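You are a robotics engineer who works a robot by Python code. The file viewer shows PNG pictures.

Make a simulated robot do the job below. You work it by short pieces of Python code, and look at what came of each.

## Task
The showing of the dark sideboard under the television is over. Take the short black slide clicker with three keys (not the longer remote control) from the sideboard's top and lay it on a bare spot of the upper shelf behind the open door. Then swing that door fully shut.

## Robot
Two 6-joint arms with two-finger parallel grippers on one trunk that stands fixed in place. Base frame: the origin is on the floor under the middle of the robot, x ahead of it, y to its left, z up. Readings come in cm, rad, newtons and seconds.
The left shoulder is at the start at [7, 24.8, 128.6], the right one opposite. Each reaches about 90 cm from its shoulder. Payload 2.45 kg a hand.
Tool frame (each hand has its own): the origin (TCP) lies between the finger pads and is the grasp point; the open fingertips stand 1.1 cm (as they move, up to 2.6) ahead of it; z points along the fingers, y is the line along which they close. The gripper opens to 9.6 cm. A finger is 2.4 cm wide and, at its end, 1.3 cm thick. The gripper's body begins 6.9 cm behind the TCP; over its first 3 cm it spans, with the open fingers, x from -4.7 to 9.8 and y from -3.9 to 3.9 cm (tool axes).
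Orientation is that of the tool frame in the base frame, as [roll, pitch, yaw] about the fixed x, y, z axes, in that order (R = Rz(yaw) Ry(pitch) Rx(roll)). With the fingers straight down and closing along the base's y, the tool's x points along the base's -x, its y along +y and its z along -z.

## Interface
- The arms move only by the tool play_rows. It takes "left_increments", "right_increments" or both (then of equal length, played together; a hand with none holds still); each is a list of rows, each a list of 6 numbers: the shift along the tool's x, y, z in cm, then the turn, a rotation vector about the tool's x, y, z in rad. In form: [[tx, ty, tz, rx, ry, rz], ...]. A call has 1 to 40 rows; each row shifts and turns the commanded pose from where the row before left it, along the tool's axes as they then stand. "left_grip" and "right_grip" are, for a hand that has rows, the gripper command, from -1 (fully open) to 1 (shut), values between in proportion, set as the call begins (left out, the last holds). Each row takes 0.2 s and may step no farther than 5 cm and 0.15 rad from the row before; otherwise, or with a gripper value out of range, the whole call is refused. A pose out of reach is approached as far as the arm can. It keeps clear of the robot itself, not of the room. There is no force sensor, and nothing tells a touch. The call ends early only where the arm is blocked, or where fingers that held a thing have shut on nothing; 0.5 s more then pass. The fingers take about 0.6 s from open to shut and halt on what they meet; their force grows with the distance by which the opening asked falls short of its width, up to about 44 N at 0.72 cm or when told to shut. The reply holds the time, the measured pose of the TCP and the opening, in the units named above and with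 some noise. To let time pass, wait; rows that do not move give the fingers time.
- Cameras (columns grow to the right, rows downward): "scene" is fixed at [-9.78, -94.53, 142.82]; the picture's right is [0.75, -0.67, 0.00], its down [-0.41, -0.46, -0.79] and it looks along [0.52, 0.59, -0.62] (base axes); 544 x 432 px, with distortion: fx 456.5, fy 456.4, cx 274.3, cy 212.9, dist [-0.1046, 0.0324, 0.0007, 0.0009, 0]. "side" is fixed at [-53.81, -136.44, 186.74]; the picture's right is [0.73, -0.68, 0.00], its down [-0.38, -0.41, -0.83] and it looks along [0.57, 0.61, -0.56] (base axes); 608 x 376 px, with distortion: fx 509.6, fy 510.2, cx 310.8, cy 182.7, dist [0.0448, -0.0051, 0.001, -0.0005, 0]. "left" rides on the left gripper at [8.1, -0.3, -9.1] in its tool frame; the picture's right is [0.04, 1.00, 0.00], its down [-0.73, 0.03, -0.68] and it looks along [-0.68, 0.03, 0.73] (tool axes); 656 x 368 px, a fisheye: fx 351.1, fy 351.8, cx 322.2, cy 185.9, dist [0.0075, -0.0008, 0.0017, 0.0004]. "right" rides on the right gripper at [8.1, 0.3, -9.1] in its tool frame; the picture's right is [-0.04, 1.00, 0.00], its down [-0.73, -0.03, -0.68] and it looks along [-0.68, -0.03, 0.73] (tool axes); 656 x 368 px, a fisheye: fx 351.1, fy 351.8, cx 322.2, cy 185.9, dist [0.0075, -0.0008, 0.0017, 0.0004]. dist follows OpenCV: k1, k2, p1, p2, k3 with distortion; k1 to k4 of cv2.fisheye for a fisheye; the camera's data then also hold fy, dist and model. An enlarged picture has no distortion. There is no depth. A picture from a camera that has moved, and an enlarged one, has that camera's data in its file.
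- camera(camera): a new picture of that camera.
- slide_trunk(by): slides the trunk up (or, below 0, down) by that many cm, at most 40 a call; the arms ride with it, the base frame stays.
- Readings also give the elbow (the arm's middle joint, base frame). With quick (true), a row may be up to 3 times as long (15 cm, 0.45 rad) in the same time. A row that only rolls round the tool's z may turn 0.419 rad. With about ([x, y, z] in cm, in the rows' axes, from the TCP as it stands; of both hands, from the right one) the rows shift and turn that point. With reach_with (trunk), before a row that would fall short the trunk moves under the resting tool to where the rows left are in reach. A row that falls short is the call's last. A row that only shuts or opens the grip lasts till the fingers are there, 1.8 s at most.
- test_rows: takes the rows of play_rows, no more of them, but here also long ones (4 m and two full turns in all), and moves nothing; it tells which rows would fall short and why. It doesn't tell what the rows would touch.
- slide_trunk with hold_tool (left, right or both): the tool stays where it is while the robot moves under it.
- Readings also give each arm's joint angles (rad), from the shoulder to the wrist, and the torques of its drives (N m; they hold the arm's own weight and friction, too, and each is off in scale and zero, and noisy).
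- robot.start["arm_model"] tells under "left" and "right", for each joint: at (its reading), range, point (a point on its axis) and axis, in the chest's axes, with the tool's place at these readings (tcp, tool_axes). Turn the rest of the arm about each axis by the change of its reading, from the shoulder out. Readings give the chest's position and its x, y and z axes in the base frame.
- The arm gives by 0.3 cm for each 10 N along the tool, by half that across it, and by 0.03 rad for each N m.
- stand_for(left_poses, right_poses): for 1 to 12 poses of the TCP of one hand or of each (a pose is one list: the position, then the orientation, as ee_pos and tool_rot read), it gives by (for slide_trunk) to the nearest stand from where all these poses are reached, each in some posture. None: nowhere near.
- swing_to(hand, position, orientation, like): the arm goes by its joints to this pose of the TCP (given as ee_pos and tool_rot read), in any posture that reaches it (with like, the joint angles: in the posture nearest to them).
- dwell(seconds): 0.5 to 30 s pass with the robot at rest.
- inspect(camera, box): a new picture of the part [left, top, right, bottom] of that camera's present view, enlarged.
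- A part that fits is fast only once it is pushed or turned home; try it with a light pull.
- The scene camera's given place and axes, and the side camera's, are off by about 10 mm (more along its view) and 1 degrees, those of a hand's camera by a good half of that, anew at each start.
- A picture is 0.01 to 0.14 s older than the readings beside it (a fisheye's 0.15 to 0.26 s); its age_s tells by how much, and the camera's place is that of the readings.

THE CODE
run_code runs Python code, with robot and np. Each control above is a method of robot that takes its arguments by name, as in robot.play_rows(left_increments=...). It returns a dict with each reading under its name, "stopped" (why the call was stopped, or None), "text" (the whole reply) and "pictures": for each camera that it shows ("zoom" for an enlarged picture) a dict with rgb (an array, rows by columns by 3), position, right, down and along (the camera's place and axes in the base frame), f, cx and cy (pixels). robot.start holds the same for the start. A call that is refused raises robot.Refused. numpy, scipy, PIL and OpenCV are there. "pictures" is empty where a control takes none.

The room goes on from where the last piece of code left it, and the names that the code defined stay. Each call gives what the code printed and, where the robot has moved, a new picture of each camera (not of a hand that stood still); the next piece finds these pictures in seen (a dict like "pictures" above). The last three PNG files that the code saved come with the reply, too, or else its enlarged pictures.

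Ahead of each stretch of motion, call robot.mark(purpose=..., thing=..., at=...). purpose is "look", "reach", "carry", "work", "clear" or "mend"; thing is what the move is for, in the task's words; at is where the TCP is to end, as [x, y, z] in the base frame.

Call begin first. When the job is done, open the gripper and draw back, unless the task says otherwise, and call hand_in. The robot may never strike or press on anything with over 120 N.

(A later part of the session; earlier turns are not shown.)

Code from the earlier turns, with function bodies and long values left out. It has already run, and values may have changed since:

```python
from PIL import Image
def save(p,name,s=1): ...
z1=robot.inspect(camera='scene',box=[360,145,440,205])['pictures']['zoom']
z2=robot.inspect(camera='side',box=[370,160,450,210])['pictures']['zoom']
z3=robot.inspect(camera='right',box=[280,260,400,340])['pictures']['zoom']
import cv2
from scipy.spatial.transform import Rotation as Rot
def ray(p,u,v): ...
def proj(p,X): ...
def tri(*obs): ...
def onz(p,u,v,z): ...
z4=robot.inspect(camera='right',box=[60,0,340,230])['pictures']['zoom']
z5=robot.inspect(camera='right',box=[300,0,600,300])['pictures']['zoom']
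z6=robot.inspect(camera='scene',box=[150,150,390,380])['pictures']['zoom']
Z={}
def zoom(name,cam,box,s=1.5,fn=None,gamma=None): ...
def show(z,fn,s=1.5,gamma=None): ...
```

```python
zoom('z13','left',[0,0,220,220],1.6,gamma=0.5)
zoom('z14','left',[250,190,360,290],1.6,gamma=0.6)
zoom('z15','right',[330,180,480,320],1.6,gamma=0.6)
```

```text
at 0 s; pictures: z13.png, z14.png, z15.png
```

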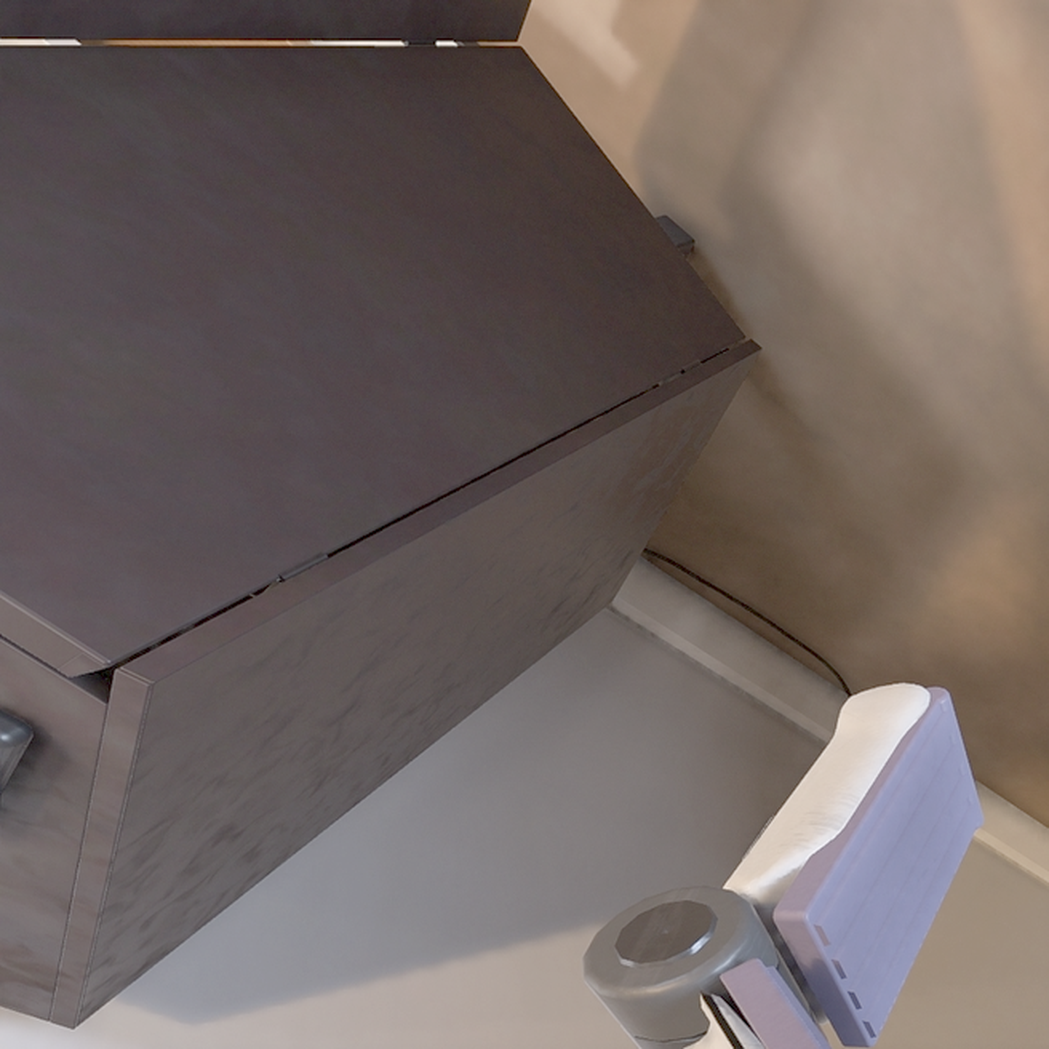

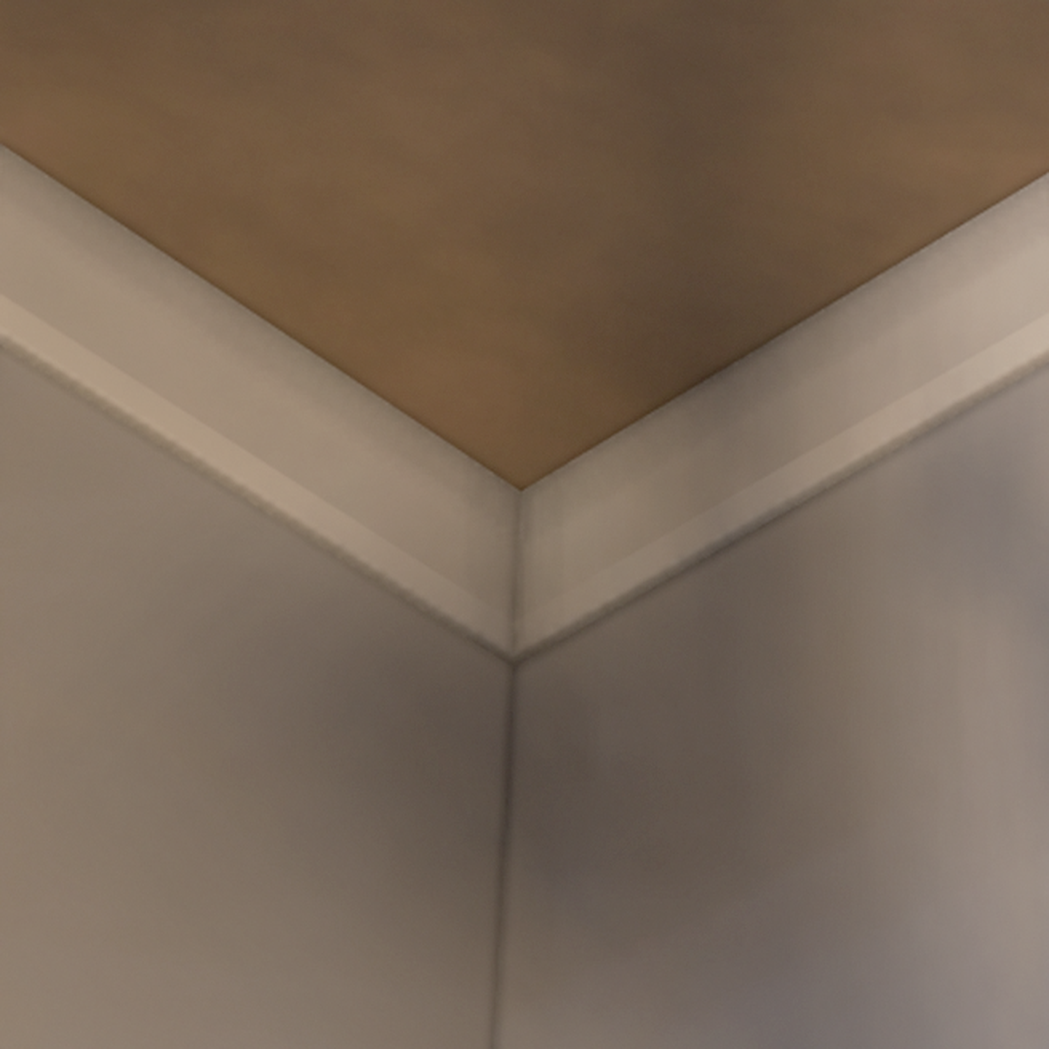

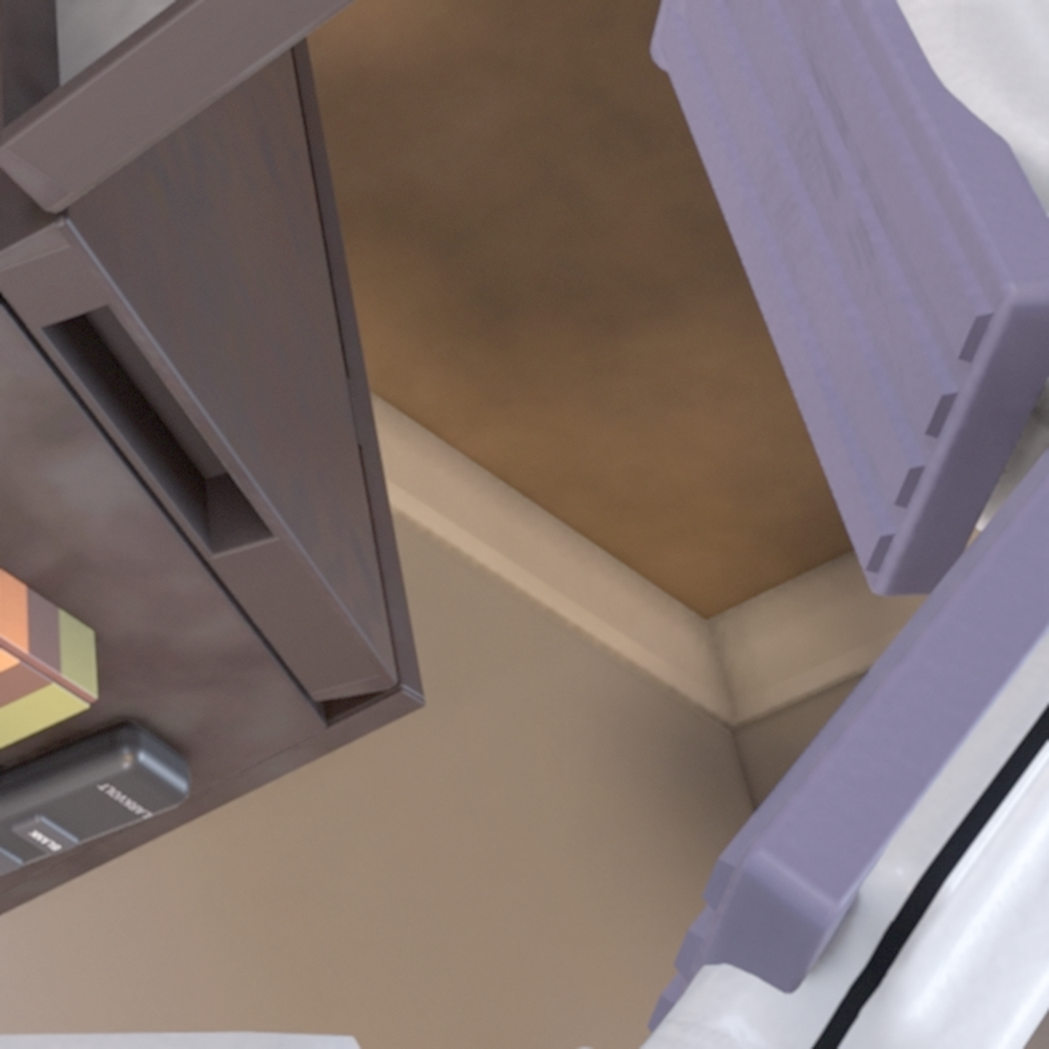

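```python
from scipy.optimize import least_squares
S=robot.start
def pose(r,h): return np.array(r[h+'_ee_pos'],float),Rot.from_euler('xyz',r[h+'_tool_rot']).as_matrix()
OBS={
'blank':[('z1',251,174),('z2',283,150),('z3',306,342)],
'up':[('z1',306,179),('z2',326,153),('z3',258,359)],
'down':[('z1',355,183),('z2',366,157),('z3',219,376)],
'bookFL':[('z1',105,229),('z2',163,196),('z3',343,231)],
'topO':[('z2',59,124),('z3',618,231),('z15',424,704),('z13',153,683),('z6',863,54)],
'topI':[('z2',58,136),('z15',404,686),('z13',117,669)],
'roomF':[('z14',522,490),('z15',707,618)],
'roomB':[('z14',513,662),('z15',735,727),('z1',268,112),('z2',413,38)],
'doorFO':[('z6',157,222),('z7',236,78),('z5',961,104)],
'doorFI':[('z6',154,243),('z7',236,100),('z5',931,60)],
'pockI':[('z6',361,243),('z7',443,99),('z5',541,356)],
'pockO':[('z6',364,228),('z7',443,84),('z5',562,386)],
'stud':[('z6',197,326),('z7',272,184),('z5',742,72)],
'b1':[('z6',378,431),('z7',448,295),('z5',420,236)],
'b2':[('z6',574,435),('z7',651,298),('z5',226,405)],
'b3':[('z6',402,686),('z7',459,584),('z5',312,126)],
'b4':[('z6',573,691),('z7',646,588),('z5',181,260)],
'shelfL':[('z8',167,160),('z9',277,96),('z4',976,599),('z6',821,567),('z7',910,442)],
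'rdoor':[('z8',202,455),('z9',273,271),('z4',110,236)],
'botL':[('z8',100,445),('z9',205,476),('z4',995,445)],
'bookNL':[('z6',955,308),('z7',1025,158),('z4',772,893)],
'ldoor':[('z6',787,230),('z7',864,84),('z15',66,219)],
}
# tool-fixed points: (hand, kind, sx, sy)
TOBS=[('right','pad',1,1,[('z10',312,523),('z11',393,441),('z5',370,537)]),
('right','pad',-1,1,[('z10',408,480),('z11',471,401),('z5',338,658)]),
('right','pad',1,-1,[('z4',615,677)]),('right','pad',-1,-1,[('z4',667,803)]),
('left','pad',1,1,[('z12',472,474)]),('left','pad',-1,1,[('z12',530,454)]),
('left','pad',1,-1,[('z13',944,691)]),('left','pad',-1,-1,[('z13',984,818)]),
('right','kn',1,1,[('z10',247,288),('z11',346,243),('z5',606,773)]),
('right','kn',1,-1,[('z10',679,531),('z11',729,464),('z4',352,940)]),
('left','kn',1,1,[('z12',429,322)]),('left','kn',1,-1,[('z12',680,436),('z13',665,932)])]
CAMS=['scene','side','right','left']
COR={c:np.zeros(6) for c in CAMS}
def corr(p,c=None,cam=None):
    if c is None: c=COR[cam or p['cam']]
    R=np.stack([p['right'],p['down'],p['along']],1)
    R2=R@Rot.from_rotvec(c[3:]).as_matrix()
    q=dict(p);q['position']=np.array(p['position'])+R@c[:3];q['right'],q['down'],q['along']=R2.T
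    return q
def px(n,u,v): s=Z[n]['s'];return (u+.5)/s-.5,(v+.5)/s-.5
def T(*obs): return tri(*[(corr(Z[n]),*px(n,u,v)) for n,u,v in obs])
def OZ(n,u,v,z): return onz(corr(Z[n]),*px(n,u,v),z)
def BA(extra=None,verbose=True):
    names=list(OBS)
    x0=np.concatenate([COR[c] for c in CAMS]+[[1.2,4.8,1.1,1.5,5.6,-3.8]]+[T(*OBS[n])[0] for n in names])
    def res(x,det=False):
        C={c:x[6*i:6*i+6] for i,c in enumerate(CAMS)};pad=x[24:27];kn=x[27:30]
        P={n:x[30+3*i:33+3*i] for i,n in enumerate(names)}
        Q={n:corr(z,C[z['cam']]) for n,z in Z.items()}
        r=[];d={}
        def add(key,X,ob):
            for n,u,v in ob:
                e=(proj(Q[n],X)[0]-px(n,u,v))/max(1.0,Z[n]['f']*0.0006);r.extend(e);d[(key,n)]=e
        for n in names: add(n,P[n],OBS[n])
        for h,k,sx,sy,ob in TOBS:
            for o in ob:
                p,R=pose(Z[o[0]].get('rd',S),h)
                n0=len(r);add((h,k,sx,sy),p+R@((pad if k=='pad' else kn)*[sx,sy,1]),[o])
                w=3 if Z[o[0]]['cam'] in('left','right') else 2.
                r[n0]/=w;r[n0+1]/=w
        for c in CAMS:
            sg=np.array([.6,.6,1.,.012,.012,.012]) if c in('scene','side') else np.array([.35,.35,.5,.007,.007,.007])
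            r.extend(C[c]/sg)
        r.extend((pad-[1.15,4.8,1.1])/.08)
        r.append(P['roomF'][2]/.2)
        for a,b in (('topO','topI'),('doorFO','doorFI'),('doorFO','pockO'),('pockI','pockO'),('pockO','ldoor'),('ldoor','rdoor'),('bookFL','bookNL'),('b1','b2'),('b3','b4'),('blank','down')):
            r.append((P[a][2]-P[b][2])/.1)
        for a,b in (('b1','b3'),('b2','b4')): r.extend((P[a][:2]-P[b][:2])/.1)
        if extra: r.extend(extra(P))
        return (C,P,pad,kn,d) if det else np.array(r)
    sol=least_squares(res,x0,loss='soft_l1',x_scale='jac')
    C,P,pad,kn,d=res(sol.x,True)
    COR.update(C)
    if verbose:
        print('cost',sol.cost,'pad',pad,'kn',kn)
        for c in CAMS: print(c,C[c])
        for n in names: print(n,P[n])
        for k,e in d.items():
            if np.abs(e).max()>2: print('big',k,e)
    return P
P=BA()
```

```text
cost 22.43722752674522 pad [1.181 4.822 1.102] kn [ 1.319  6.083 -3.537]
scene [ 1.038  0.894 -2.022  0.016  0.015  0.014]
side [-0.359  0.308 -0.577  0.007  0.004  0.004]
right [ 0.26  -0.085 -0.563 -0.003  0.001 -0.006]
left [ 0.336  0.285 -0.152  0.006 -0.002 -0.002]
blank [ 88.379 -40.62   77.046]
up [ 89.627 -42.463  77.07 ]
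down [ 90.929 -44.013  77.056]
bookFL [ 80.179 -39.297  77.27 ]
topO [ 84.599 -28.927  74.794]
topI [ 83.614 -29.687  74.79 ]
roomF [196.229  21.107  -0.043]
roomB [197.739  21.106  10.082]
doorFO [ 32.278 -10.118  74.703]
doorFI [ 30.933 -11.983  74.68 ]
pockI [ 40.88  -21.685  74.741]
pockO [ 42.208 -20.326  74.708]
stud [ 32.229 -13.588  67.589]
b1 [ 41.228 -21.272  57.126]
b2 [ 51.294 -31.398  57.133]
b3 [ 41.231 -21.264  27.947]
b4 [ 51.313 -31.394  27.951]
shelfL [ 65.451 -44.462  43.005]
rdoor [ 31.83  -70.774  74.68 ]
botL [ 64.14  -42.939  14.893]
bookNL [ 61.783 -54.321  77.205]
ldoor [ 62.841 -39.943  74.685]
big ('shelfL', 'z4') [-0.177  2.601]
big (('right', 'pad', 1, -1), 'z4') [2.021 0.036]
at 0 s; pictures: none, as the robot has not moved
```

```python
s2=2**-.5
def ad(X): X=np.array(X,float);return np.stack([(X[...,0]+X[...,1])*s2,(X[...,0]-X[...,1])*s2,X[...,2]],-1)
xy=ad  # its own inverse
for n in P: print(n,ad(P[n]))
print('shelf front R',ad(OZ('z4',478,197,43)))
print('shelf R edge',ad(OZ('z4',355,443,43)))
print('shelf L back',ad(OZ('z4',822,750,43)),ad(OZ('z4',924,655,43)))
for z in (43,44.5,46): print('dark book',z,[ad(OZ('z4',u,v,z)) for u,v in ((728,493),(904,615),(825,707),(654,605))])
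print('stack bottom',[ad(OZ('z4',u,v,43)) for u,v in ((441,417),(627,553))])
print('top front edge',[ad(OZ('z4',u,v,74.7)) for u,v in ((80,290),(500,560),(1005,886))])
print('catch',[ad(OZ('z4',u,v,68.5)) for u,v in ((240,274),(324,327),(303,367),(226,317))])
print('laptop corner',ad(T(('z8',314,720),('z9',363,467))[0]),ad(OZ('z8',314,720,76.3)),ad(OZ('z8',971,515,76.3)))
print('book far edge',ad(OZ('z2',163,196,77.25)),ad(OZ('z2',559,220,77.25)))
zoom('z16','scene',[372,157,428,187],2,gamma=0.6)
zoom('z17','right',[300,278,370,322],1.6,gamma=0.6)
zoom('z18','left',[0,120,60,230],1.6,gamma=0.5)
```

```text
blank [33.771 91.216 77.046]
up [33.35  93.402 77.07 ]
down [33.174 95.418 77.056]
bookFL [28.908 84.482 77.27 ]
topO [39.366 80.275 74.794]
topI [38.132 80.116 74.79 ]
roomF [153.68  123.83   -0.043]
roomB [154.747 124.898  10.082]
doorFO [15.669 29.979 74.703]
doorFI [13.4   30.346 74.68 ]
pockI [13.573 44.24  74.741]
pockO [15.473 44.218 74.708]
stud [13.181 32.397 67.589]
b1 [14.111 44.195 57.126]
b2 [14.069 58.472 57.133]
b3 [14.119 44.191 27.947]
b4 [14.085 58.483 27.951]
shelfL [14.841 77.72  43.005]
rdoor [-27.538  72.552  74.68 ]
botL [14.992 75.716 14.893]
bookNL [ 5.277 82.098 77.205]
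ldoor [16.191 72.68  74.685]
shelf front R [-26.063  77.513  43.   ]
shelf R edge [-26.284  98.315  43.   ]
shelf L back [14.863 98.716 43.   ] [15.005 84.388 43.   ]
dark book 43 [array([-4.802, 83.352, 43.   ]), array([11.314, 82.527, 43.   ]), array([12.152, 94.528, 43.   ]), array([-4.033, 95.599, 43.   ])]
dark book 44.5 [array([-4.949, 82.543, 44.5  ]), array([10.807, 81.736, 44.5  ]), array([11.627, 93.47 , 44.5  ]), array([-4.197, 94.517, 44.5  ])]
dark book 46 [array([-5.096, 81.733, 46.   ]), array([10.3  , 80.945, 46.   ]), array([11.101, 92.411, 46.   ]), array([-4.362, 93.435, 46.   ])]
stack bottom [array([-22.518,  92.28 ,  43.   ]), array([-7.882, 92.894, 43.   ])]
top front edge [array([-27.926,  75.07 ,  74.7  ]), array([-13.211,  75.159,  74.7  ]), array([15.663, 75.416, 74.7  ])]
catch [array([-26.303,  74.957,  68.5  ]), array([-23.231,  74.755,  68.5  ]), array([-23.358,  77.015,  68.5  ]), array([-26.267,  77.074,  68.5  ])]
laptop corner [-38.324  74.832  76.533] [-38.198  74.865  76.3  ] [-30.106  98.063  76.3  ]
book far edge [28.871 84.473 77.25 ] [ 27.221 104.221  77.25 ]
at 0 s; pictures: z16.png, z17.png, z18.png
```

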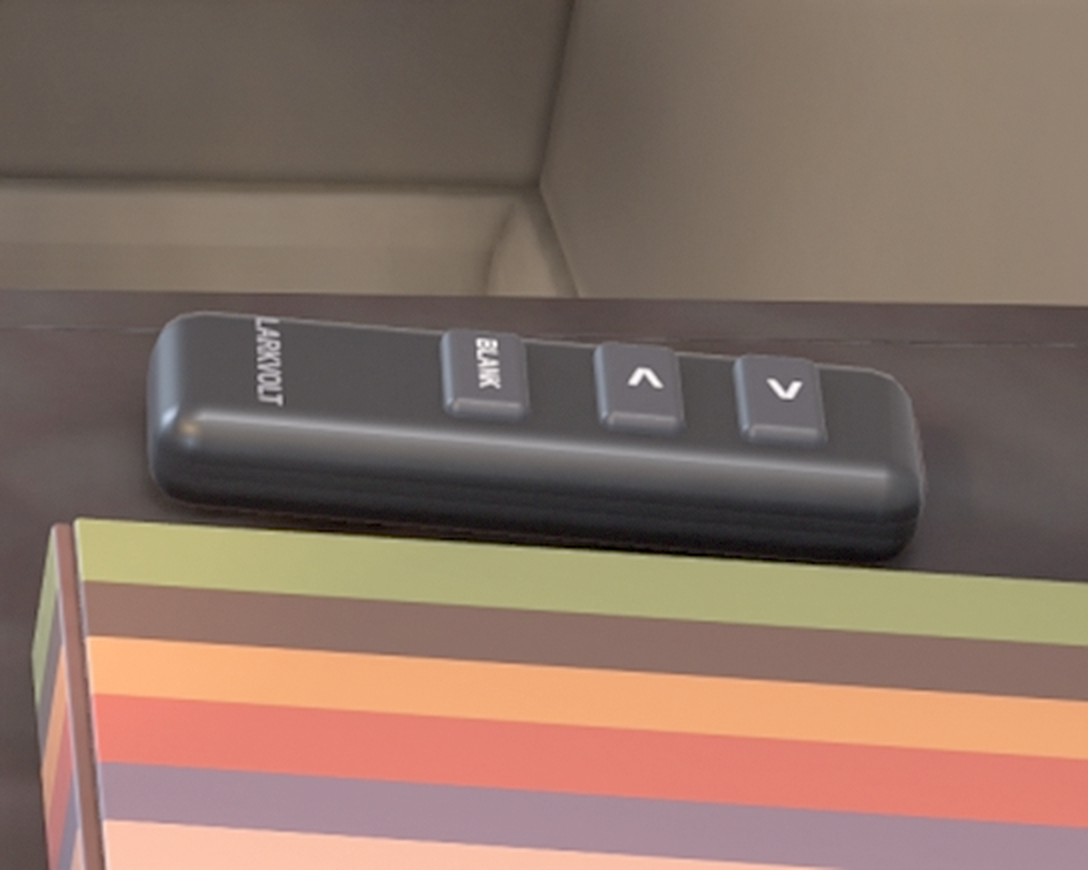

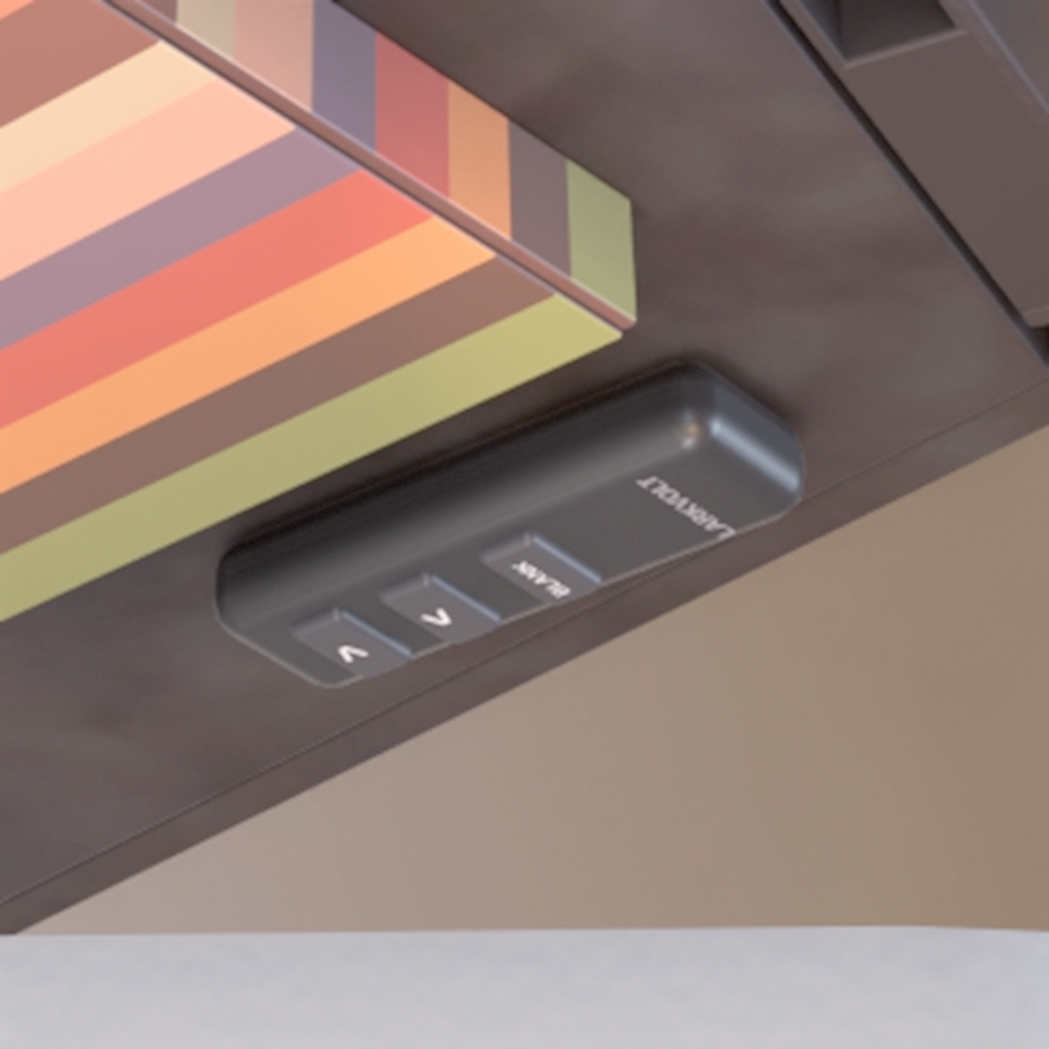

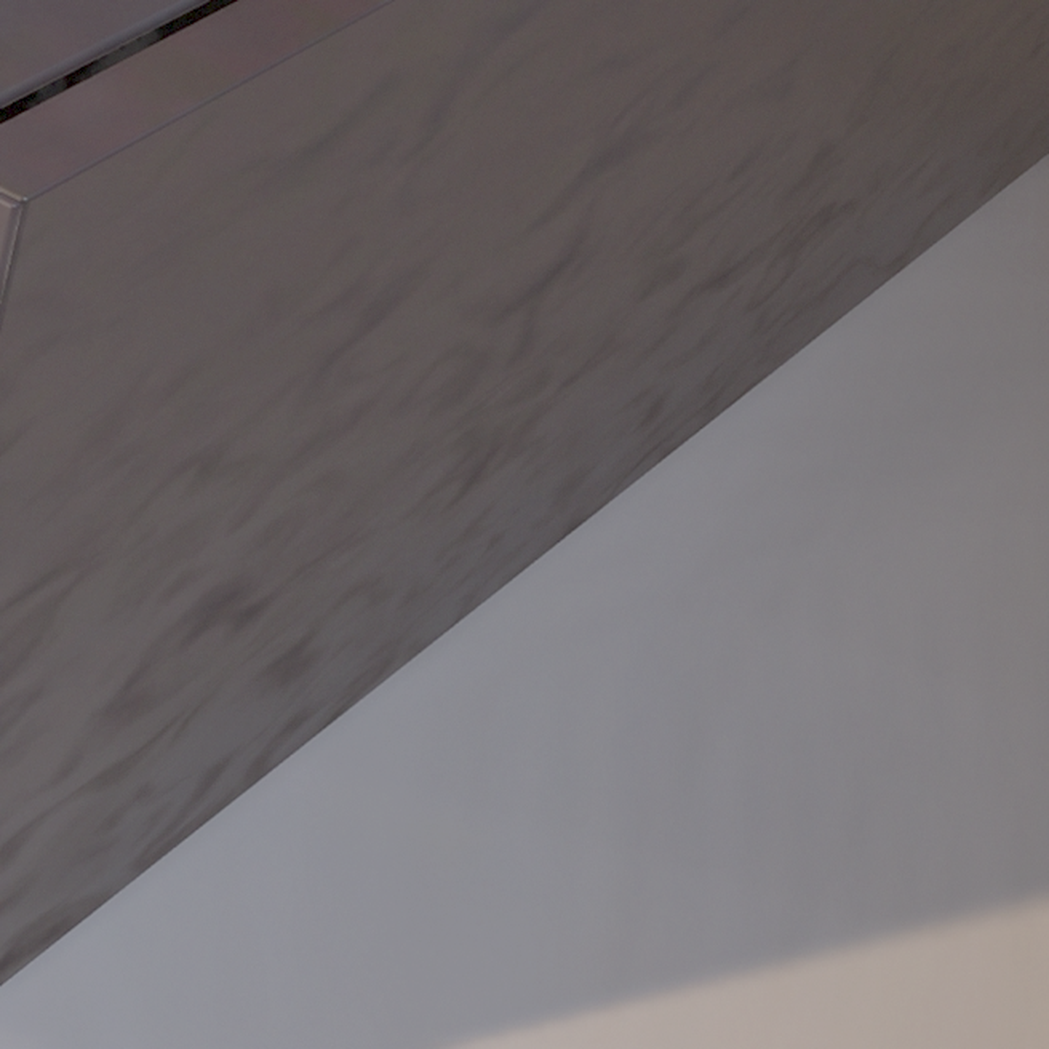

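```python
for nm,o in (('L',[('z16',266,322),('z17',726,533)]),('T',[('z16',269,401),('z17',647,483)]),('blank',[('z16',486,364),('z17',541,580)]),('up',[('z16',645,378),('z17',437,617)]),('dn',[('z16',785,390),('z17',352,654)])):
    X,e=T(*o);print(nm,ad(X),e)
# silhouette fit of a rounded box
sil={'z16':[(148,400),(160,335),(200,312),(400,327),(580,343),(720,354),(870,367),(908,395),(921,480),(910,540),(870,561),(600,539),(300,514),(180,502),(152,470)],
'z17':[(690,362),(740,390),(790,432),(803,480),(785,512),(700,548),(620,578),(450,641),(330,687),(290,672),(230,628),(216,595),(230,552),(400,478),(600,394)],
'z13':[(3,708),(20,716),(33,730),(25,755),(8,783)]}
def sdf(X,m):
    c=np.array([m[0],m[1],74.75+m[5]/2]);R=Rot.from_euler('z',m[2]).as_matrix()
    q=np.abs((X-c)@R)-(np.array(m[3:6])/2-m[6])
    return np.linalg.norm(np.maximum(q,0),axis=-1)+np.minimum(q.max(-1),0)-m[6]
def silres(m,sil):
    r=[]
    for n,pts in sil.items():
        for u,v in pts:
            o,d=ray(corr(Z[n]),*px(n,u,v));t0=(np.array([m[0],m[1],75.7])-o)@d
            t=t0+np.linspace(-8,8,801);r.append(sdf(o+t[:,None]*d,m).min())
    return np.array(r)
sol=least_squares(silres,[88.7,-41,np.radians(-53),10.6,3.3,2,0.6],args=(sil,),diff_step=1e-4)
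CL=sol.x;print(CL,np.degrees(CL[2]),ad([CL[0],CL[1],0]),sol.fun)
AM=S['arm_model']
def fk(h,q,chest=None,full=False):
    m=AM[h];R=np.eye(3);t=np.zeros(3);pts=[];axs=[]
    for i in range(7):
        p=np.array(m['point'][i]);a=np.array(m['axis'][i])
        pts.append(R@p+t);axs.append(R@a)
        if np.linalg.norm(a)>0:
            Ri=Rot.from_rotvec(a/np.linalg.norm(a)*(q[i]-m['at'][i])).as_matrix()
            t=t+R@(p-Ri@p);R=R@Ri
    c=np.array(S['chest position'],float);A=np.array(S['chest axes']).T
    if chest is not None: c[2]=chest
    p=c+A@(R@np.array(m['tcp'])+t);Rt=A@R@np.array(m['tool_axes']).T
    if full: return p,Rt,c+np.array(pts)@A.T,np.array(axs)@A.T
    return p,Rt
print(fk('right',S['right_joint angles'],full=True))
```

```text
L [35.234 88.255 76.831] [0.0, 0.0]
T [32.978 87.942 76.869] [0.02, 0.02]
blank [33.669 91.159 77.127] [0.0, 0.0]
up [33.358 93.404 77.093] [0.02, 0.02]
dn [33.187 95.403 77.065] [0.0, 0.0]
[ 88.977 -41.233  -0.93   11.145   3.642   2.115   1.053] -53.26305504013797 [33.76  92.073  0.   ] [-0.015  0.075  0.036  0.003  0.007  0.031  0.058  0.024 -0.088 -0.016 -0.067 -0.086 -0.041  0.053  0.033  0.015 -0.063 -0.075 -0.004 -0.017 -0.042 -0.051
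 -0.08   0.002  0.02   0.002  0.072  0.055 -0.033  0.006 -0.003  0.015 -0.009  0.031  0.008]
(array([ 33.353, -41.759, 100.946]), array([[-1.   , -0.001,  0.001],
       [-0.001,  1.   , -0.001],
       [-0.001, -0.001, -1.   ]]), array([[  7.004, -17.529, 128.572],
       [  7.005, -24.759, 128.572],
       [  7.94 , -35.77 , 130.812],
       [ 12.991, -61.459, 134.837],
       [ 21.021, -56.574, 130.308],
       [ 33.332, -41.726, 121.606],
       [ 33.336, -41.737, 116.106]]), array([[ 0.   , -1.   ,  0.   ],
       [ 0.922,  0.   , -0.386],
       [ 0.   ,  0.   ,  0.   ],
       [ 0.377,  0.215,  0.901],
       [ 0.582,  0.702, -0.411],
       [ 0.77 , -0.638,  0.001],
       [ 0.001, -0.001, -1.   ]]))
at 0 s; pictures: none, as the robot has not moved
```

```python
RNG=np.array(AM['right']['range']);IDX=[0,1,3,4,5,6]
def toolR(psi,e,top=True):
    psi,e=np.radians([psi,e]);z=np.array([np.cos(e)*np.cos(psi),np.cos(e)*np.sin(psi),-np.sin(e)])
    x=np.array([np.sin(e)*np.cos(psi),np.sin(e)*np.sin(psi),np.cos(e)])*(1 if top else -1)
    return np.stack([x,np.cross(z,x),z],1)
def ik(p,R,q0,chest,it=60):
    q=np.array(q0,float)
    for _ in range(it):
        pc,Rc,pts,axs=fk('right',q,chest,True)
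        e=np.r_[p-pc,20*Rot.from_matrix(R@Rc.T).as_rotvec()]
        if np.linalg.norm(e)<0.01: break
        J=np.array([np.r_[np.cross(axs[i],pc-pts[i]),20*axs[i]] for i in IDX]).T
        dq=J.T@np.linalg.solve(J@J.T+0.3*np.eye(6),e);dq*=min(1,0.3/np.abs(dq).max())
        q[IDX]+=dq;q[3]=max(q[3],0.2)
    return q,np.linalg.norm(e)
def eul(R): return Rot.from_matrix(R).as_euler('xyz')
u=np.array([np.cos(CL[2]),np.sin(CL[2]),0]);C0=np.array([88.9,-41.3,0])
for top,e,psi in ((1,30,-53),(1,25,-50),(1,30,-47),(1,25,-46),(1,30,-43),(1,30,-38),(0,40,-43),(0,40,-38),(0,40,-33),(0,45,-30)):
    R=toolR(psi,e,top);p=C0-3.4*u+[0,0,77.3]
    q,er=ik(p,R,[1.7,0,0,.7,.9,-.9,2. if top else -1],90)
    r=robot.stand_for(right_poses=[list(p)+list(eul(R))])
    print(top,e,psi,q,round(er,2),r['text'][:200])
z=corr(Z['z11']);p,R=pose(S,'right')
print(proj(z,[p+R@[8.1,.3,-9.1],p+R@[9.8,.3,-9.9],p+R@[9.8,.3,-6.9]])*2)
```

```text
1 30 -53 [ 1.602 -0.006  0.     0.2    2.133  0.962  1.328] 2.61 by: None
1 25 -50 [ 1.753 -0.008  0.     0.532  1.85   0.813  1.651] 0.0 by: None
1 30 -47 [1.794 0.012 0.    0.57  1.97  0.75  1.528] 0.0 by: None
1 25 -46 [1.814 0.006 0.    0.669 1.757 0.722 1.731] 0.0 by: None
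1 30 -43 [1.845 0.026 0.    0.685 1.898 0.657 1.577] 0.0 by: None
1 30 -38 [1.891 0.046 0.    0.789 1.804 0.552 1.628] 0.0 by: None
0 40 -43 [ 1.784  0.045  0.     0.452 -0.807 -0.771  1.137] 0.0 by: None
0 40 -38 [ 1.85   0.063  0.     0.597 -0.832 -0.647  1.122] 0.0 by: None
0 40 -33 [ 1.892  0.082  0.     0.689 -0.833 -0.543  1.072] 0.01 by: None
0 45 -30 [ 1.868  0.1    0.     0.591 -0.579 -0.611  0.783] 0.0 by: None
[[280.901 242.874]
 [217.835 239.771]
 [222.318 362.055]]
at 0 s; pictures: scene, side
```

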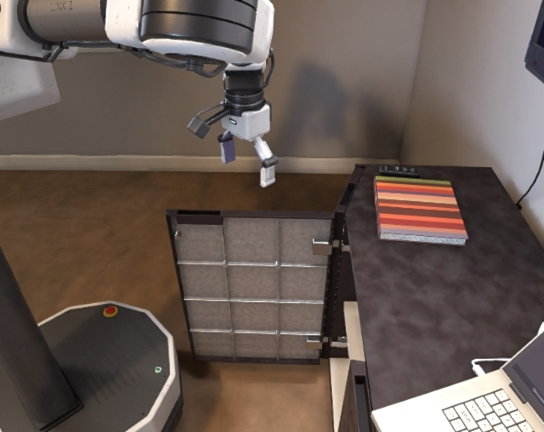

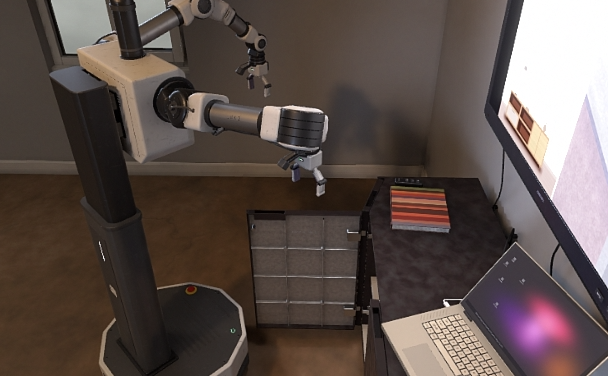

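```python
print(r.keys(),r['text'])
for top,e,psi in ((1,25,-46),(1,30,-38),(0,40,-33),(0,40,-15),(1,30,-15),(0,90,0)):
    R=toolR(psi,e,top);out=[]
    for back in (0,1,2,4,6,10,16):
        p=C0-3.4*u+[-back,0,77.3]
        r=robot.stand_for(right_poses=[[float(v) for v in list(p)+list(eul(R))]])
        out.append((back,r['text']))
    print(top,e,psi,out)
p0,R0=pose(S,'right')
def rel(p0,R0,p1,R1): return [float(v) for v in np.r_[R0.T@(p1-p0),Rot.from_matrix(R0.T@R1).as_rotvec()]]
for top,e,psi in ((1,25,-46),(0,40,-33)):
    print(robot.test_rows(right_increments=[rel(p0,R0,C0-3.4*u+[0,0,77.3],toolR(psi,e,top))])['text'])
```

```text
dict_keys(['stopped', 'text', 'by', 'pictures']) by: None
1 25 -46 [(0, 'by: None'), (1, 'by: None'), (2, 'by: -40.0'), (4, 'by: -40.0'), (6, 'by: -40.0'), (10, 'by: -40.0'), (16, 'by: -20.0')]
1 30 -38 [(0, 'by: None'), (1, 'by: -40.0'), (2, 'by: -40.0'), (4, 'by: -40.0'), (6, 'by: -40.0'), (10, 'by: -40.0'), (16, 'by: -20.0')]
0 40 -33 [(0, 'by: None'), (1, 'by: None'), (2, 'by: -30.0'), (4, 'by: -30.0'), (6, 'by: -30.0'), (10, 'by: -30.0'), (16, 'by: -20.0')]
0 40 -15 [(0, 'by: -40.0'), (1, 'by: -30.0'), (2, 'by: -30.0'), (4, 'by: -30.0'), (6, 'by: -30.0'), (10, 'by: -30.0'), (16, 'by: -20.0')]
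1 30 -15 [(0, 'by: -40.0'), (1, 'by: -40.0'), (2, 'by: -40.0'), (4, 'by: -40.0'), (6, 'by: -40.0'), (10, 'by: -30.0'), (16, 'by: -30.0')]
0 90 0 [(0, 'by: None'), (1, 'by: None'), (2, 'by: None'), (4, 'by: None'), (6, 'by: None'), (10, 'by: None'), (16, 'by: -30.0')]
right hand would fall short: row 1 (row 1: the arm is stretched; short by 13.1 cm and 0.559 rad; the last pose is in reach with the trunk moved by -25.0 cm; with reach_with the robot looks for a place from which the rows are in reach)
right hand would fall short: row 1 (row 1: the arm is stretched; short by 7.9 cm and 0.14 rad; the last pose is in reach with the trunk moved by -20.0 cm; with reach_with the robot looks for a place from which the rows are in reach)
at 0 s; pictures: scene, side
```

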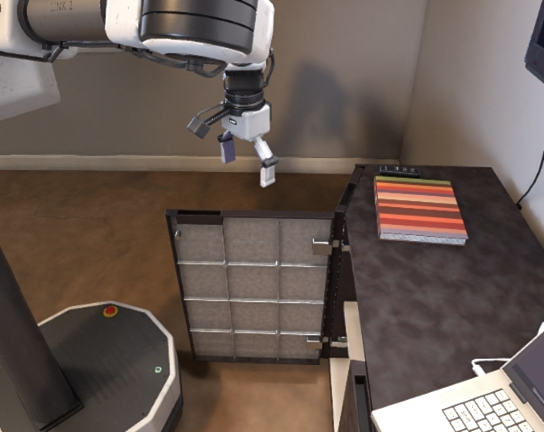

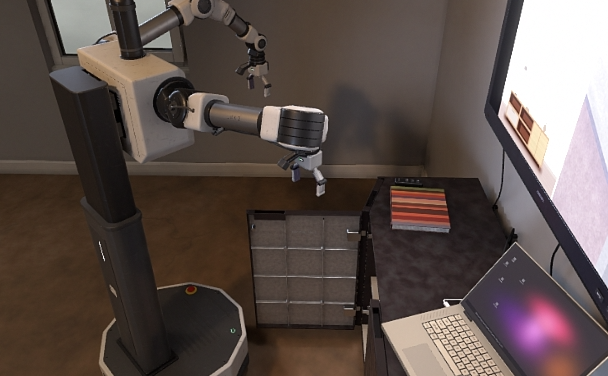

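```python
from scipy.spatial.transform import Slerp
from scipy.interpolate import PchipInterpolator,CubicSpline
# obstacle boxes in (a,d,z)
BOX={'top':([-120,75.1,72.6],[16.2,125,74.8]),'leftsec':([14.9,72.6,13],[24,125,74.8]),'leftsec2':([24,75,13],[39.5,125,74.8]),
'rightsec':([-120,72.5,13],[-26.2,125,74.8]),'shelf':([-26.3,77.5,41],[15,125,43]),'book':([4,82,74.7],[28.9,104.5,77.3]),
'catch':([-26.3,74.7,66],[-23.2,77.1,69]),'dbook':([-5,82,43],[11.7,95,45]),'stack':([-23,92,43],[-7.5,112,50]),'laptop':([-70,74.5,74.7],[-30,112,76.6]),'lid':([-65,97,74.7],[-26,118,99]),
'door':([13.2,29.9,13],[15.8,72.6,74.8])}
def boxd(X,b):
    lo,hi=np.array(b[0]),np.array(b[1]);q=np.abs(X-(lo+hi)/2)-(hi-lo)/2
    return np.linalg.norm(np.maximum(q,0),axis=-1)+np.minimum(q.max(-1),0)
def tipz(w): return 1.1+np.sqrt(5.0**2-(w/2-1.25)**2)-np.sqrt(5.0**2-3.55**2)
def bodypts(q,chest,w):
    p,R,pts,axs=fk('right',q,chest,True);G={}
    G['upper']=(np.linspace(pts[1],pts[3],10),7.);G['fore']=(np.linspace(pts[3],pts[5],10),6.)
    G['wrist']=(np.linspace(pts[5],p-13*R[:,2],4),4.8)
    G['body']=(p+np.array([[x,y,z] for x in(-4.7,0,3.9) for y in(-3.9,0,3.9) for z in(-6.9,-10,-13)])@R.T,0)
    G['cam']=(p+np.array([[9.1,.3,-10.1]])@R.T,2.4)
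    t=tipz(w)
    G['fing']=(p+np.array([[x,s*(w/2+y),t+z] for x in(-1.25,1.25) for s in(-1,1) for y,z in((0,0),(1.3,-.3),(1.3,-2),(2.2,-4.6))])@R.T,0)
    return G
def clear(q,chest,w,skip=()):
    out={}
    for g,(X,r) in bodypts(q,chest,w).items():
        ds={n:boxd(ad(X),b).min()-r for n,b in BOX.items() if n not in skip};n=min(ds,key=ds.get);out[g]=(n,round(float(ds[n]),1))
    return out
def sim(poses,q,chest,w,every=1,skip=()):
    for i,(p,R) in enumerate(poses):
        q,e=ik(p,R,q,chest)
        lim=min((q-RNG[:,0])[IDX].min(),(RNG[:,1]-q)[IDX].min())
        if i%every==0 or i==len(poses)-1:
            c=clear(q,chest,w,skip);c=sorted(c.items(),key=lambda t:t[1][1])[:3]
            print(i,ad(p).round(1),q[IDX].round(2),'err %.2f lim %.2f'%(e,lim),c)
    return q
def path(way,step=3.0,rstep=0.11,ease=True):
    # smooth path through (p,R) waypoints, sampled with gentle start and end
    Pp=np.array([w[0] for w in way]);Rs=Rot.from_matrix([w[1] for w in way])
    seg=np.maximum(np.linalg.norm(np.diff(Pp,axis=0),axis=1)/step,(Rs[:-1].inv()*Rs[1:]).magnitude()/rstep)
    s=np.r_[0,np.cumsum(seg)];f=PchipInterpolator(s,ad(Pp));sl=Slerp(s,Rs)
    n=int(np.ceil(s[-1]+(2 if ease else 0)));wv=np.ones(n)
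    if ease and n>=4: wv[[0,-1]]=.35;wv[[1,-2]]=.7
    t=np.minimum(np.cumsum(wv)/wv.sum()*s[-1],s[-1])
    return [(xy(f(k)),sl(k).as_matrix()) for k in t]
def rows_of(p,R,poses):
    out=[]
    for p1,R1 in poses: out.append(rel(p,R,p1,R1));p,R=p1,R1
    return out
Rg=toolR(-46,28);pg=C0-3.4*u+[0,0,77.3]
pv=pg-9*Rg[:,2]+[0,0,7]
q0=np.array(S['right_joint angles'])
print('pv',pv,ad(pv),'turn',Rot.from_matrix(R0.T@Rg).magnitude())
qv,e=ik(pv,Rg,[1.5,0,0,1,-1.4,-.8,-1.4],128.55);print(qv,e)
for t in np.linspace(0,1,6):
    p,R=fk('right',q0+t*(qv-q0));print(p,R[:,2],R[:,0])
print('slerp');sim(path([(p0,R0),(pv,Rg)]),q0,128.55,7,3)
print('grasp');qg=sim(path([(pv,Rg),(pg-4*Rg[:,2]+[0,0,1],Rg),(pg,Rg)]),qv,90,6.5)
for psi in (-55,-65,-75):
  for ch in (90,97):
    Rp=toolR(psi,28);print(psi,ch);sim([(xy([-14.5,81.6,45.6]),Rp),(xy([-9,62,48]),Rp)],[1.7,.8,0,1.6,-2.5,-1,-.5],ch,3.3)
```

```text
pv [ 81.346 -32.859  88.525] [34.286 80.755 88.525] turn 2.457298773193537
[ 1.239 -0.073  0.     0.276 -1.501 -0.76  -1.183] 0.0043431327991482705
[ 33.353 -41.759 100.946] [ 0.001 -0.001 -1.   ] [-1.    -0.001 -0.001]
[ 38.231 -57.088  98.761] [-0.149 -0.341 -0.928] [-0.963 -0.161  0.214]
[ 47.156 -67.58  100.503] [-0.156 -0.645 -0.748] [-0.806 -0.354  0.474]
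[ 61.141 -67.729 101.208] [ 0.02  -0.831 -0.556] [-0.482 -0.495  0.723]
[ 75.017 -55.288  96.664] [ 0.321 -0.832 -0.453] [-0.05  -0.493  0.869]
[ 81.343 -32.859  88.527] [ 0.613 -0.635 -0.469] [ 0.326 -0.338  0.883]
slerp
0 [ -5.2  53.9 100.6] [ 2.62  1.16  2.34 -1.69 -0.95  0.89] err 0.00 lim 0.17 [('fing', ('door', 27.8)), ('body', ('door', 34.7)), ('wrist', ('door', 38.0))]
3 [-0.5 57.1 99.1] [ 2.34  0.6   2.19 -1.55 -0.58  0.8 ] err 0.00 lim 0.32 [('fing', ('door', 24.2)), ('body', ('door', 30.9)), ('wrist', ('door', 34.1))]
6 [ 4.7 60.6 97.5] [ 2.19  0.29  2.01 -1.37 -0.52  0.54] err 0.00 lim 0.51 [('fing', ('door', 20.7)), ('body', ('door', 27.2)), ('wrist', ('door', 30.5))]
9 [ 9.9 64.2 96. ] [ 2.06  0.11  1.81 -1.28 -0.59  0.28] err 0.00 lim 0.51 [('fing', ('door', 17.9)), ('body', ('door', 24.2)), ('wrist', ('door', 27.7))]
12 [15.1 67.7 94.4] [ 1.93 -0.    1.59 -1.29 -0.69  0.06] err 0.00 lim 0.40 [('fing', ('door', 15.9)), ('body', ('door', 21.7)), ('wrist', ('door', 25.3))]
15 [20.3 71.2 92.8] [ 1.8  -0.06  1.36 -1.38 -0.78 -0.16] err 0.00 lim 0.34 [('fing', ('door', 14.5)), ('body', ('door', 19.9)), ('wrist', ('door', 23.6))]
18 [25.5 74.8 91.2] [ 1.65 -0.09  1.1  -1.5  -0.83 -0.41] err 0.00 lim 0.32 [('fing', ('leftsec', 13.3)), ('body', ('leftsec', 17.6)), ('wrist', ('leftsec', 21.0))]
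21 [30.7 78.3 89.6] [ 1.48 -0.08  0.77 -1.59 -0.82 -0.74] err 0.00 lim 0.32 [('fing', ('book', 10.4)), ('body', ('leftsec2', 15.0)), ('wrist', ('leftsec2', 18.1))]
24 [34.3 80.8 88.5] [ 1.24 -0.07  0.28 -1.5  -0.76 -1.18] err 0.01 lim 0.24 [('fing', ('book', 9.3)), ('body', ('leftsec2', 13.1)), ('wrist', ('leftsec2', 15.8))]
grasp
0 [34.3 81.  87.5] [ 2.17 -0.09  1.06 -1.28 -0.75 -1.39] err 0.01 lim 0.31 [('fing', ('book', 8.3)), ('body', ('leftsec2', 12.0)), ('wrist', ('leftsec2', 14.8))]
1 [34.3 81.7 85.6] [ 2.13 -0.08  1.04 -1.32 -0.74 -1.36] err 0.00 lim 0.32 [('fing', ('book', 6.4)), ('body', ('leftsec2', 10.0)), ('wrist', ('leftsec2', 12.8))]
2 [34.2 83.  83.2] [ 2.07 -0.06  1.   -1.35 -0.73 -1.35] err 0.00 lim 0.34 [('fing', ('book', 4.0)), ('body', ('leftsec2', 7.5)), ('wrist', ('leftsec2', 10.1))]
3 [34.2 84.5 81. ] [ 2.   -0.04  0.92 -1.36 -0.73 -1.36] err 0.00 lim 0.36 [('fing', ('book', 1.9)), ('body', ('leftsec2', 5.3)), ('wrist', ('leftsec2', 7.6))]
4 [34.2 86.3 79. ] [ 1.92 -0.02  0.82 -1.34 -0.72 -1.4 ] err 0.00 lim 0.39 [('fing', ('book', 0.7)), ('body', ('leftsec2', 3.3)), ('wrist', ('leftsec2', 5.5))]
5 [34.2 87.9 77.8] [ 1.85  0.    0.71 -1.3  -0.72 -1.47] err 0.00 lim 0.40 [('fing', ('book', 0.6)), ('body', ('leftsec2', 2.1)), ('wrist', ('leftsec2', 4.3))]
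6 [34.1 88.7 77.3] [ 1.81  0.01  0.63 -1.27 -0.72 -1.52] err 0.00 lim 0.41 [('fing', ('book', 0.0)), ('body', ('leftsec2', 1.6)), ('wrist', ('leftsec2', 3.8))]
-55 90
0 [-14.5  81.6  45.6] [ 1.55  0.74  1.54 -2.93 -1.06  0.01] err 0.01 lim -0.07 [('fing', ('shelf', 0.3)), ('body', ('shelf', 3.8)), ('wrist', ('shelf', 6.5))]
1 [-9. 62. 48.] [ 1.52  0.45  2.12 -2.71 -1.6   0.29] err 0.00 lim 0.15 [('fore', ('door', 9.4)), ('upper', ('door', 10.2)), ('fing', ('shelf', 13.3))]
-55 97
0 [-14.5  81.6  45.6] [ 1.3   0.61  1.3  -2.85 -0.98  0.15] err 0.00 lim 0.01 [('fing', ('shelf', 0.3)), ('body', ('shelf', 3.8)), ('wrist', ('shelf', 6.5))]
1 [-9. 62. 48.] [ 1.33  0.35  1.9  -2.65 -1.51  0.37] err 0.00 lim 0.21 [('fore', ('door', 7.7)), ('upper', ('door', 8.6)), ('fing', ('shelf', 13.3))]
-65 90
0 [-14.5  81.6  45.6] [ 1.55  0.67  1.5  -2.67 -1.03 -0.01] err 0.00 lim 0.19 [('fing', ('shelf', 0.3)), ('body', ('shelf', 2.9)), ('wrist', ('shelf', 6.2))]
1 [-9. 62. 48.] [ 1.55  0.36  2.08 -2.48 -1.48  0.37] err 0.00 lim 0.38 [('fore', ('door', 6.4)), ('upper', ('door', 8.4)), ('wrist', ('door', 11.2))]
-65 97
0 [-14.5  81.6  45.6] [ 1.31  0.56  1.26 -2.59 -0.93  0.08] err 0.00 lim 0.27 [('fing', ('shelf', 0.3)), ('body', ('shelf', 2.9)), ('wrist', ('shelf', 6.2))]
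1 [-9. 62. 48.] [ 1.36  0.29  1.86 -2.44 -1.39  0.41] err 0.00 lim 0.43 [('fore', ('door', 5.4)), ('upper', ('door', 7.7)), ('wrist', ('door', 11.2))]
-75 90
0 [-14.5  81.6  45.6] [ 1.54  0.61  1.44 -2.4  -0.99 -0.07] err 0.00 lim 0.46 [('fing', ('shelf', 0.3)), ('body', ('shelf', 2.0)), ('wrist', ('shelf', 5.7))]
1 [-9. 62. 48.] [ 1.58  0.3   2.02 -2.27 -1.35  0.39] err 0.00 lim 0.49 [('fore', ('door', 4.1)), ('upper', ('door', 7.7)), ('wrist', ('door', 8.3))]
-75 97
0 [-14.5  81.6  45.6] [ 1.3   0.51  1.18 -2.3  -0.88 -0.03] err 0.00 lim 0.56 [('fing', ('shelf', 0.3)), ('body', ('shelf', 2.0)), ('wrist', ('shelf', 5.7))]
1 [-9. 62. 48.] [ 1.39  0.24  1.81 -2.23 -1.27  0.4 ] err 0.00 lim 0.63 [('fore', ('door', 3.4)), ('upper', ('door', 7.4)), ('wrist', ('door', 8.3))]
at 0 s; pictures: none, as the robot has not moved
```

```python
pv=pg-13*Rg[:,2]+[0,0,6]
poses=path([(p0,R0),(pv,Rg)],step=3.5,rstep=0.13)
sim(poses,q0,128.55,5.6,4)
rows=rows_of(p0,R0,poses)
t=robot.test_rows(right_increments=rows)['text'];print(len(rows),t)
if 'would fall short' not in t:
    robot.mark(purpose='reach',thing='slide clicker',at=[float(v) for v in pg])
    r=robot.play_rows(right_increments=rows,right_grip=-0.17);print(r['text'])
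    CMD=(pv.copy(),Rg.copy())
    if not r['stopped'] and np.linalg.norm(pose(r,'right')[0]-pv)<1:
        r=robot.slide_trunk(by=-36,hold_tool='right');print(r['text'])
print(pv,eul(Rg))
```

```text
0 [ -5.1  53.9 100.5] [ 2.61  1.13  2.34 -1.69 -0.93  0.89] err 0.00 lim 0.18 [('fing', ('door', 27.8)), ('body', ('door', 34.6)), ('wrist', ('door', 37.9))]
4 [ 2.7 58.5 98.3] [ 2.25  0.38  2.11 -1.45 -0.52  0.68] err 0.01 lim 0.41 [('fing', ('door', 22.2)), ('body', ('door', 28.7)), ('wrist', ('door', 32.0))]
8 [11.1 63.5 96. ] [ 2.05  0.05  1.8  -1.28 -0.59  0.28] err 0.00 lim 0.45 [('fing', ('door', 17.7)), ('body', ('door', 23.9)), ('wrist', ('door', 27.5))]
12 [19.5 68.5 93.6] [ 1.85 -0.1   1.48 -1.37 -0.76 -0.06] err 0.00 lim 0.31 [('fing', ('door', 15.3)), ('body', ('door', 20.7)), ('wrist', ('door', 24.3))]
16 [27.9 73.4 91.2] [ 1.64 -0.13  1.11 -1.57 -0.85 -0.44] err 0.00 lim 0.27 [('fing', ('leftsec', 13.5)), ('body', ('leftsec', 18.1)), ('wrist', ('leftsec', 21.6))]
20 [34.3 77.2 89.4] [ 1.43 -0.12  0.71 -1.71 -0.8  -0.84] err 0.00 lim 0.28 [('fing', ('book', 10.8)), ('body', ('leftsec2', 15.0)), ('wrist', ('leftsec2', 17.9))]
21 every row is in reach
t: 5.6
left_ee_pos: [68.06, 24.81, 100.56]
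left_tool_rot: [3.141, -0.001, 3.141]
left_gripper_width: 9.59
left_joint angles: [1.983, -0.002, 0.0, 1.171, -0.002, -0.808, 0.003]
left_joint torques: [15.69, 0.23, 0.12, -4.93, 0.0, -0.11, -0.37]
left_elbow: [42.66, 24.85, 140.82]
right_ee_pos: [78.73, -30.2, 89.63]
right_tool_rot: [3.14, -1.084, -0.804]
right_gripper_width: 5.6
right_joint angles: [1.473, -0.124, 0.0, 0.791, -1.745, -0.81, -0.777]
right_joint torques: [25.22, 1.21, 1.91, -9.14, -0.79, -0.78, -0.23]
right_elbow: [43.77, -20.2, 121.93]
right joints allow a turn about the tool's z of: [3.84, -2.094]
trunk travel left (down, up): [-77.0, 7.0]
chest position: [0.64, -0.03, 128.63]
chest axes: [[1.0, 0.0, -0.0052], [0.0, 1.0, -0.0002], [0.0052, 0.0002, 1.0]]
t: 11.9
left_ee_pos: [68.03, 24.84, 64.65]
left_tool_rot: [3.141, -0.001, 3.141]
left_gripper_width: 9.59
left_joint angles: [1.976, 0.0, 0.0, 1.161, -0.002, -0.81, 0.003]
left_joint torques: [15.0, 0.11, 0.01, -4.79, 0.01, -0.11, -0.35]
left_elbow: [42.84, 24.91, 104.78]
right_ee_pos: [78.61, -30.4, 89.73]
right_tool_rot: [3.139, -1.084, -0.803]
right_gripper_width: 5.6
right_joint angles: [2.255, -0.152, 0.0, 1.25, -1.337, -0.742, -1.234]
right_joint torques: [23.49, 2.95, 1.51, -9.8, -0.93, -0.37, -0.18]
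right_elbow: [37.72, -19.27, 113.57]
trunk travel left (down, up): [-41.0, 43.0]
chest position: [0.52, -0.02, 92.74]
chest axes: [[1.0, 0.0, -0.005], [0.0, 1.0, -0.0002], [0.005, 0.0002, 1.0]]
[ 78.893 -30.318  89.403] [ 3.142 -1.082 -0.803]
at 12 s; pictures: scene, right, left, side
```

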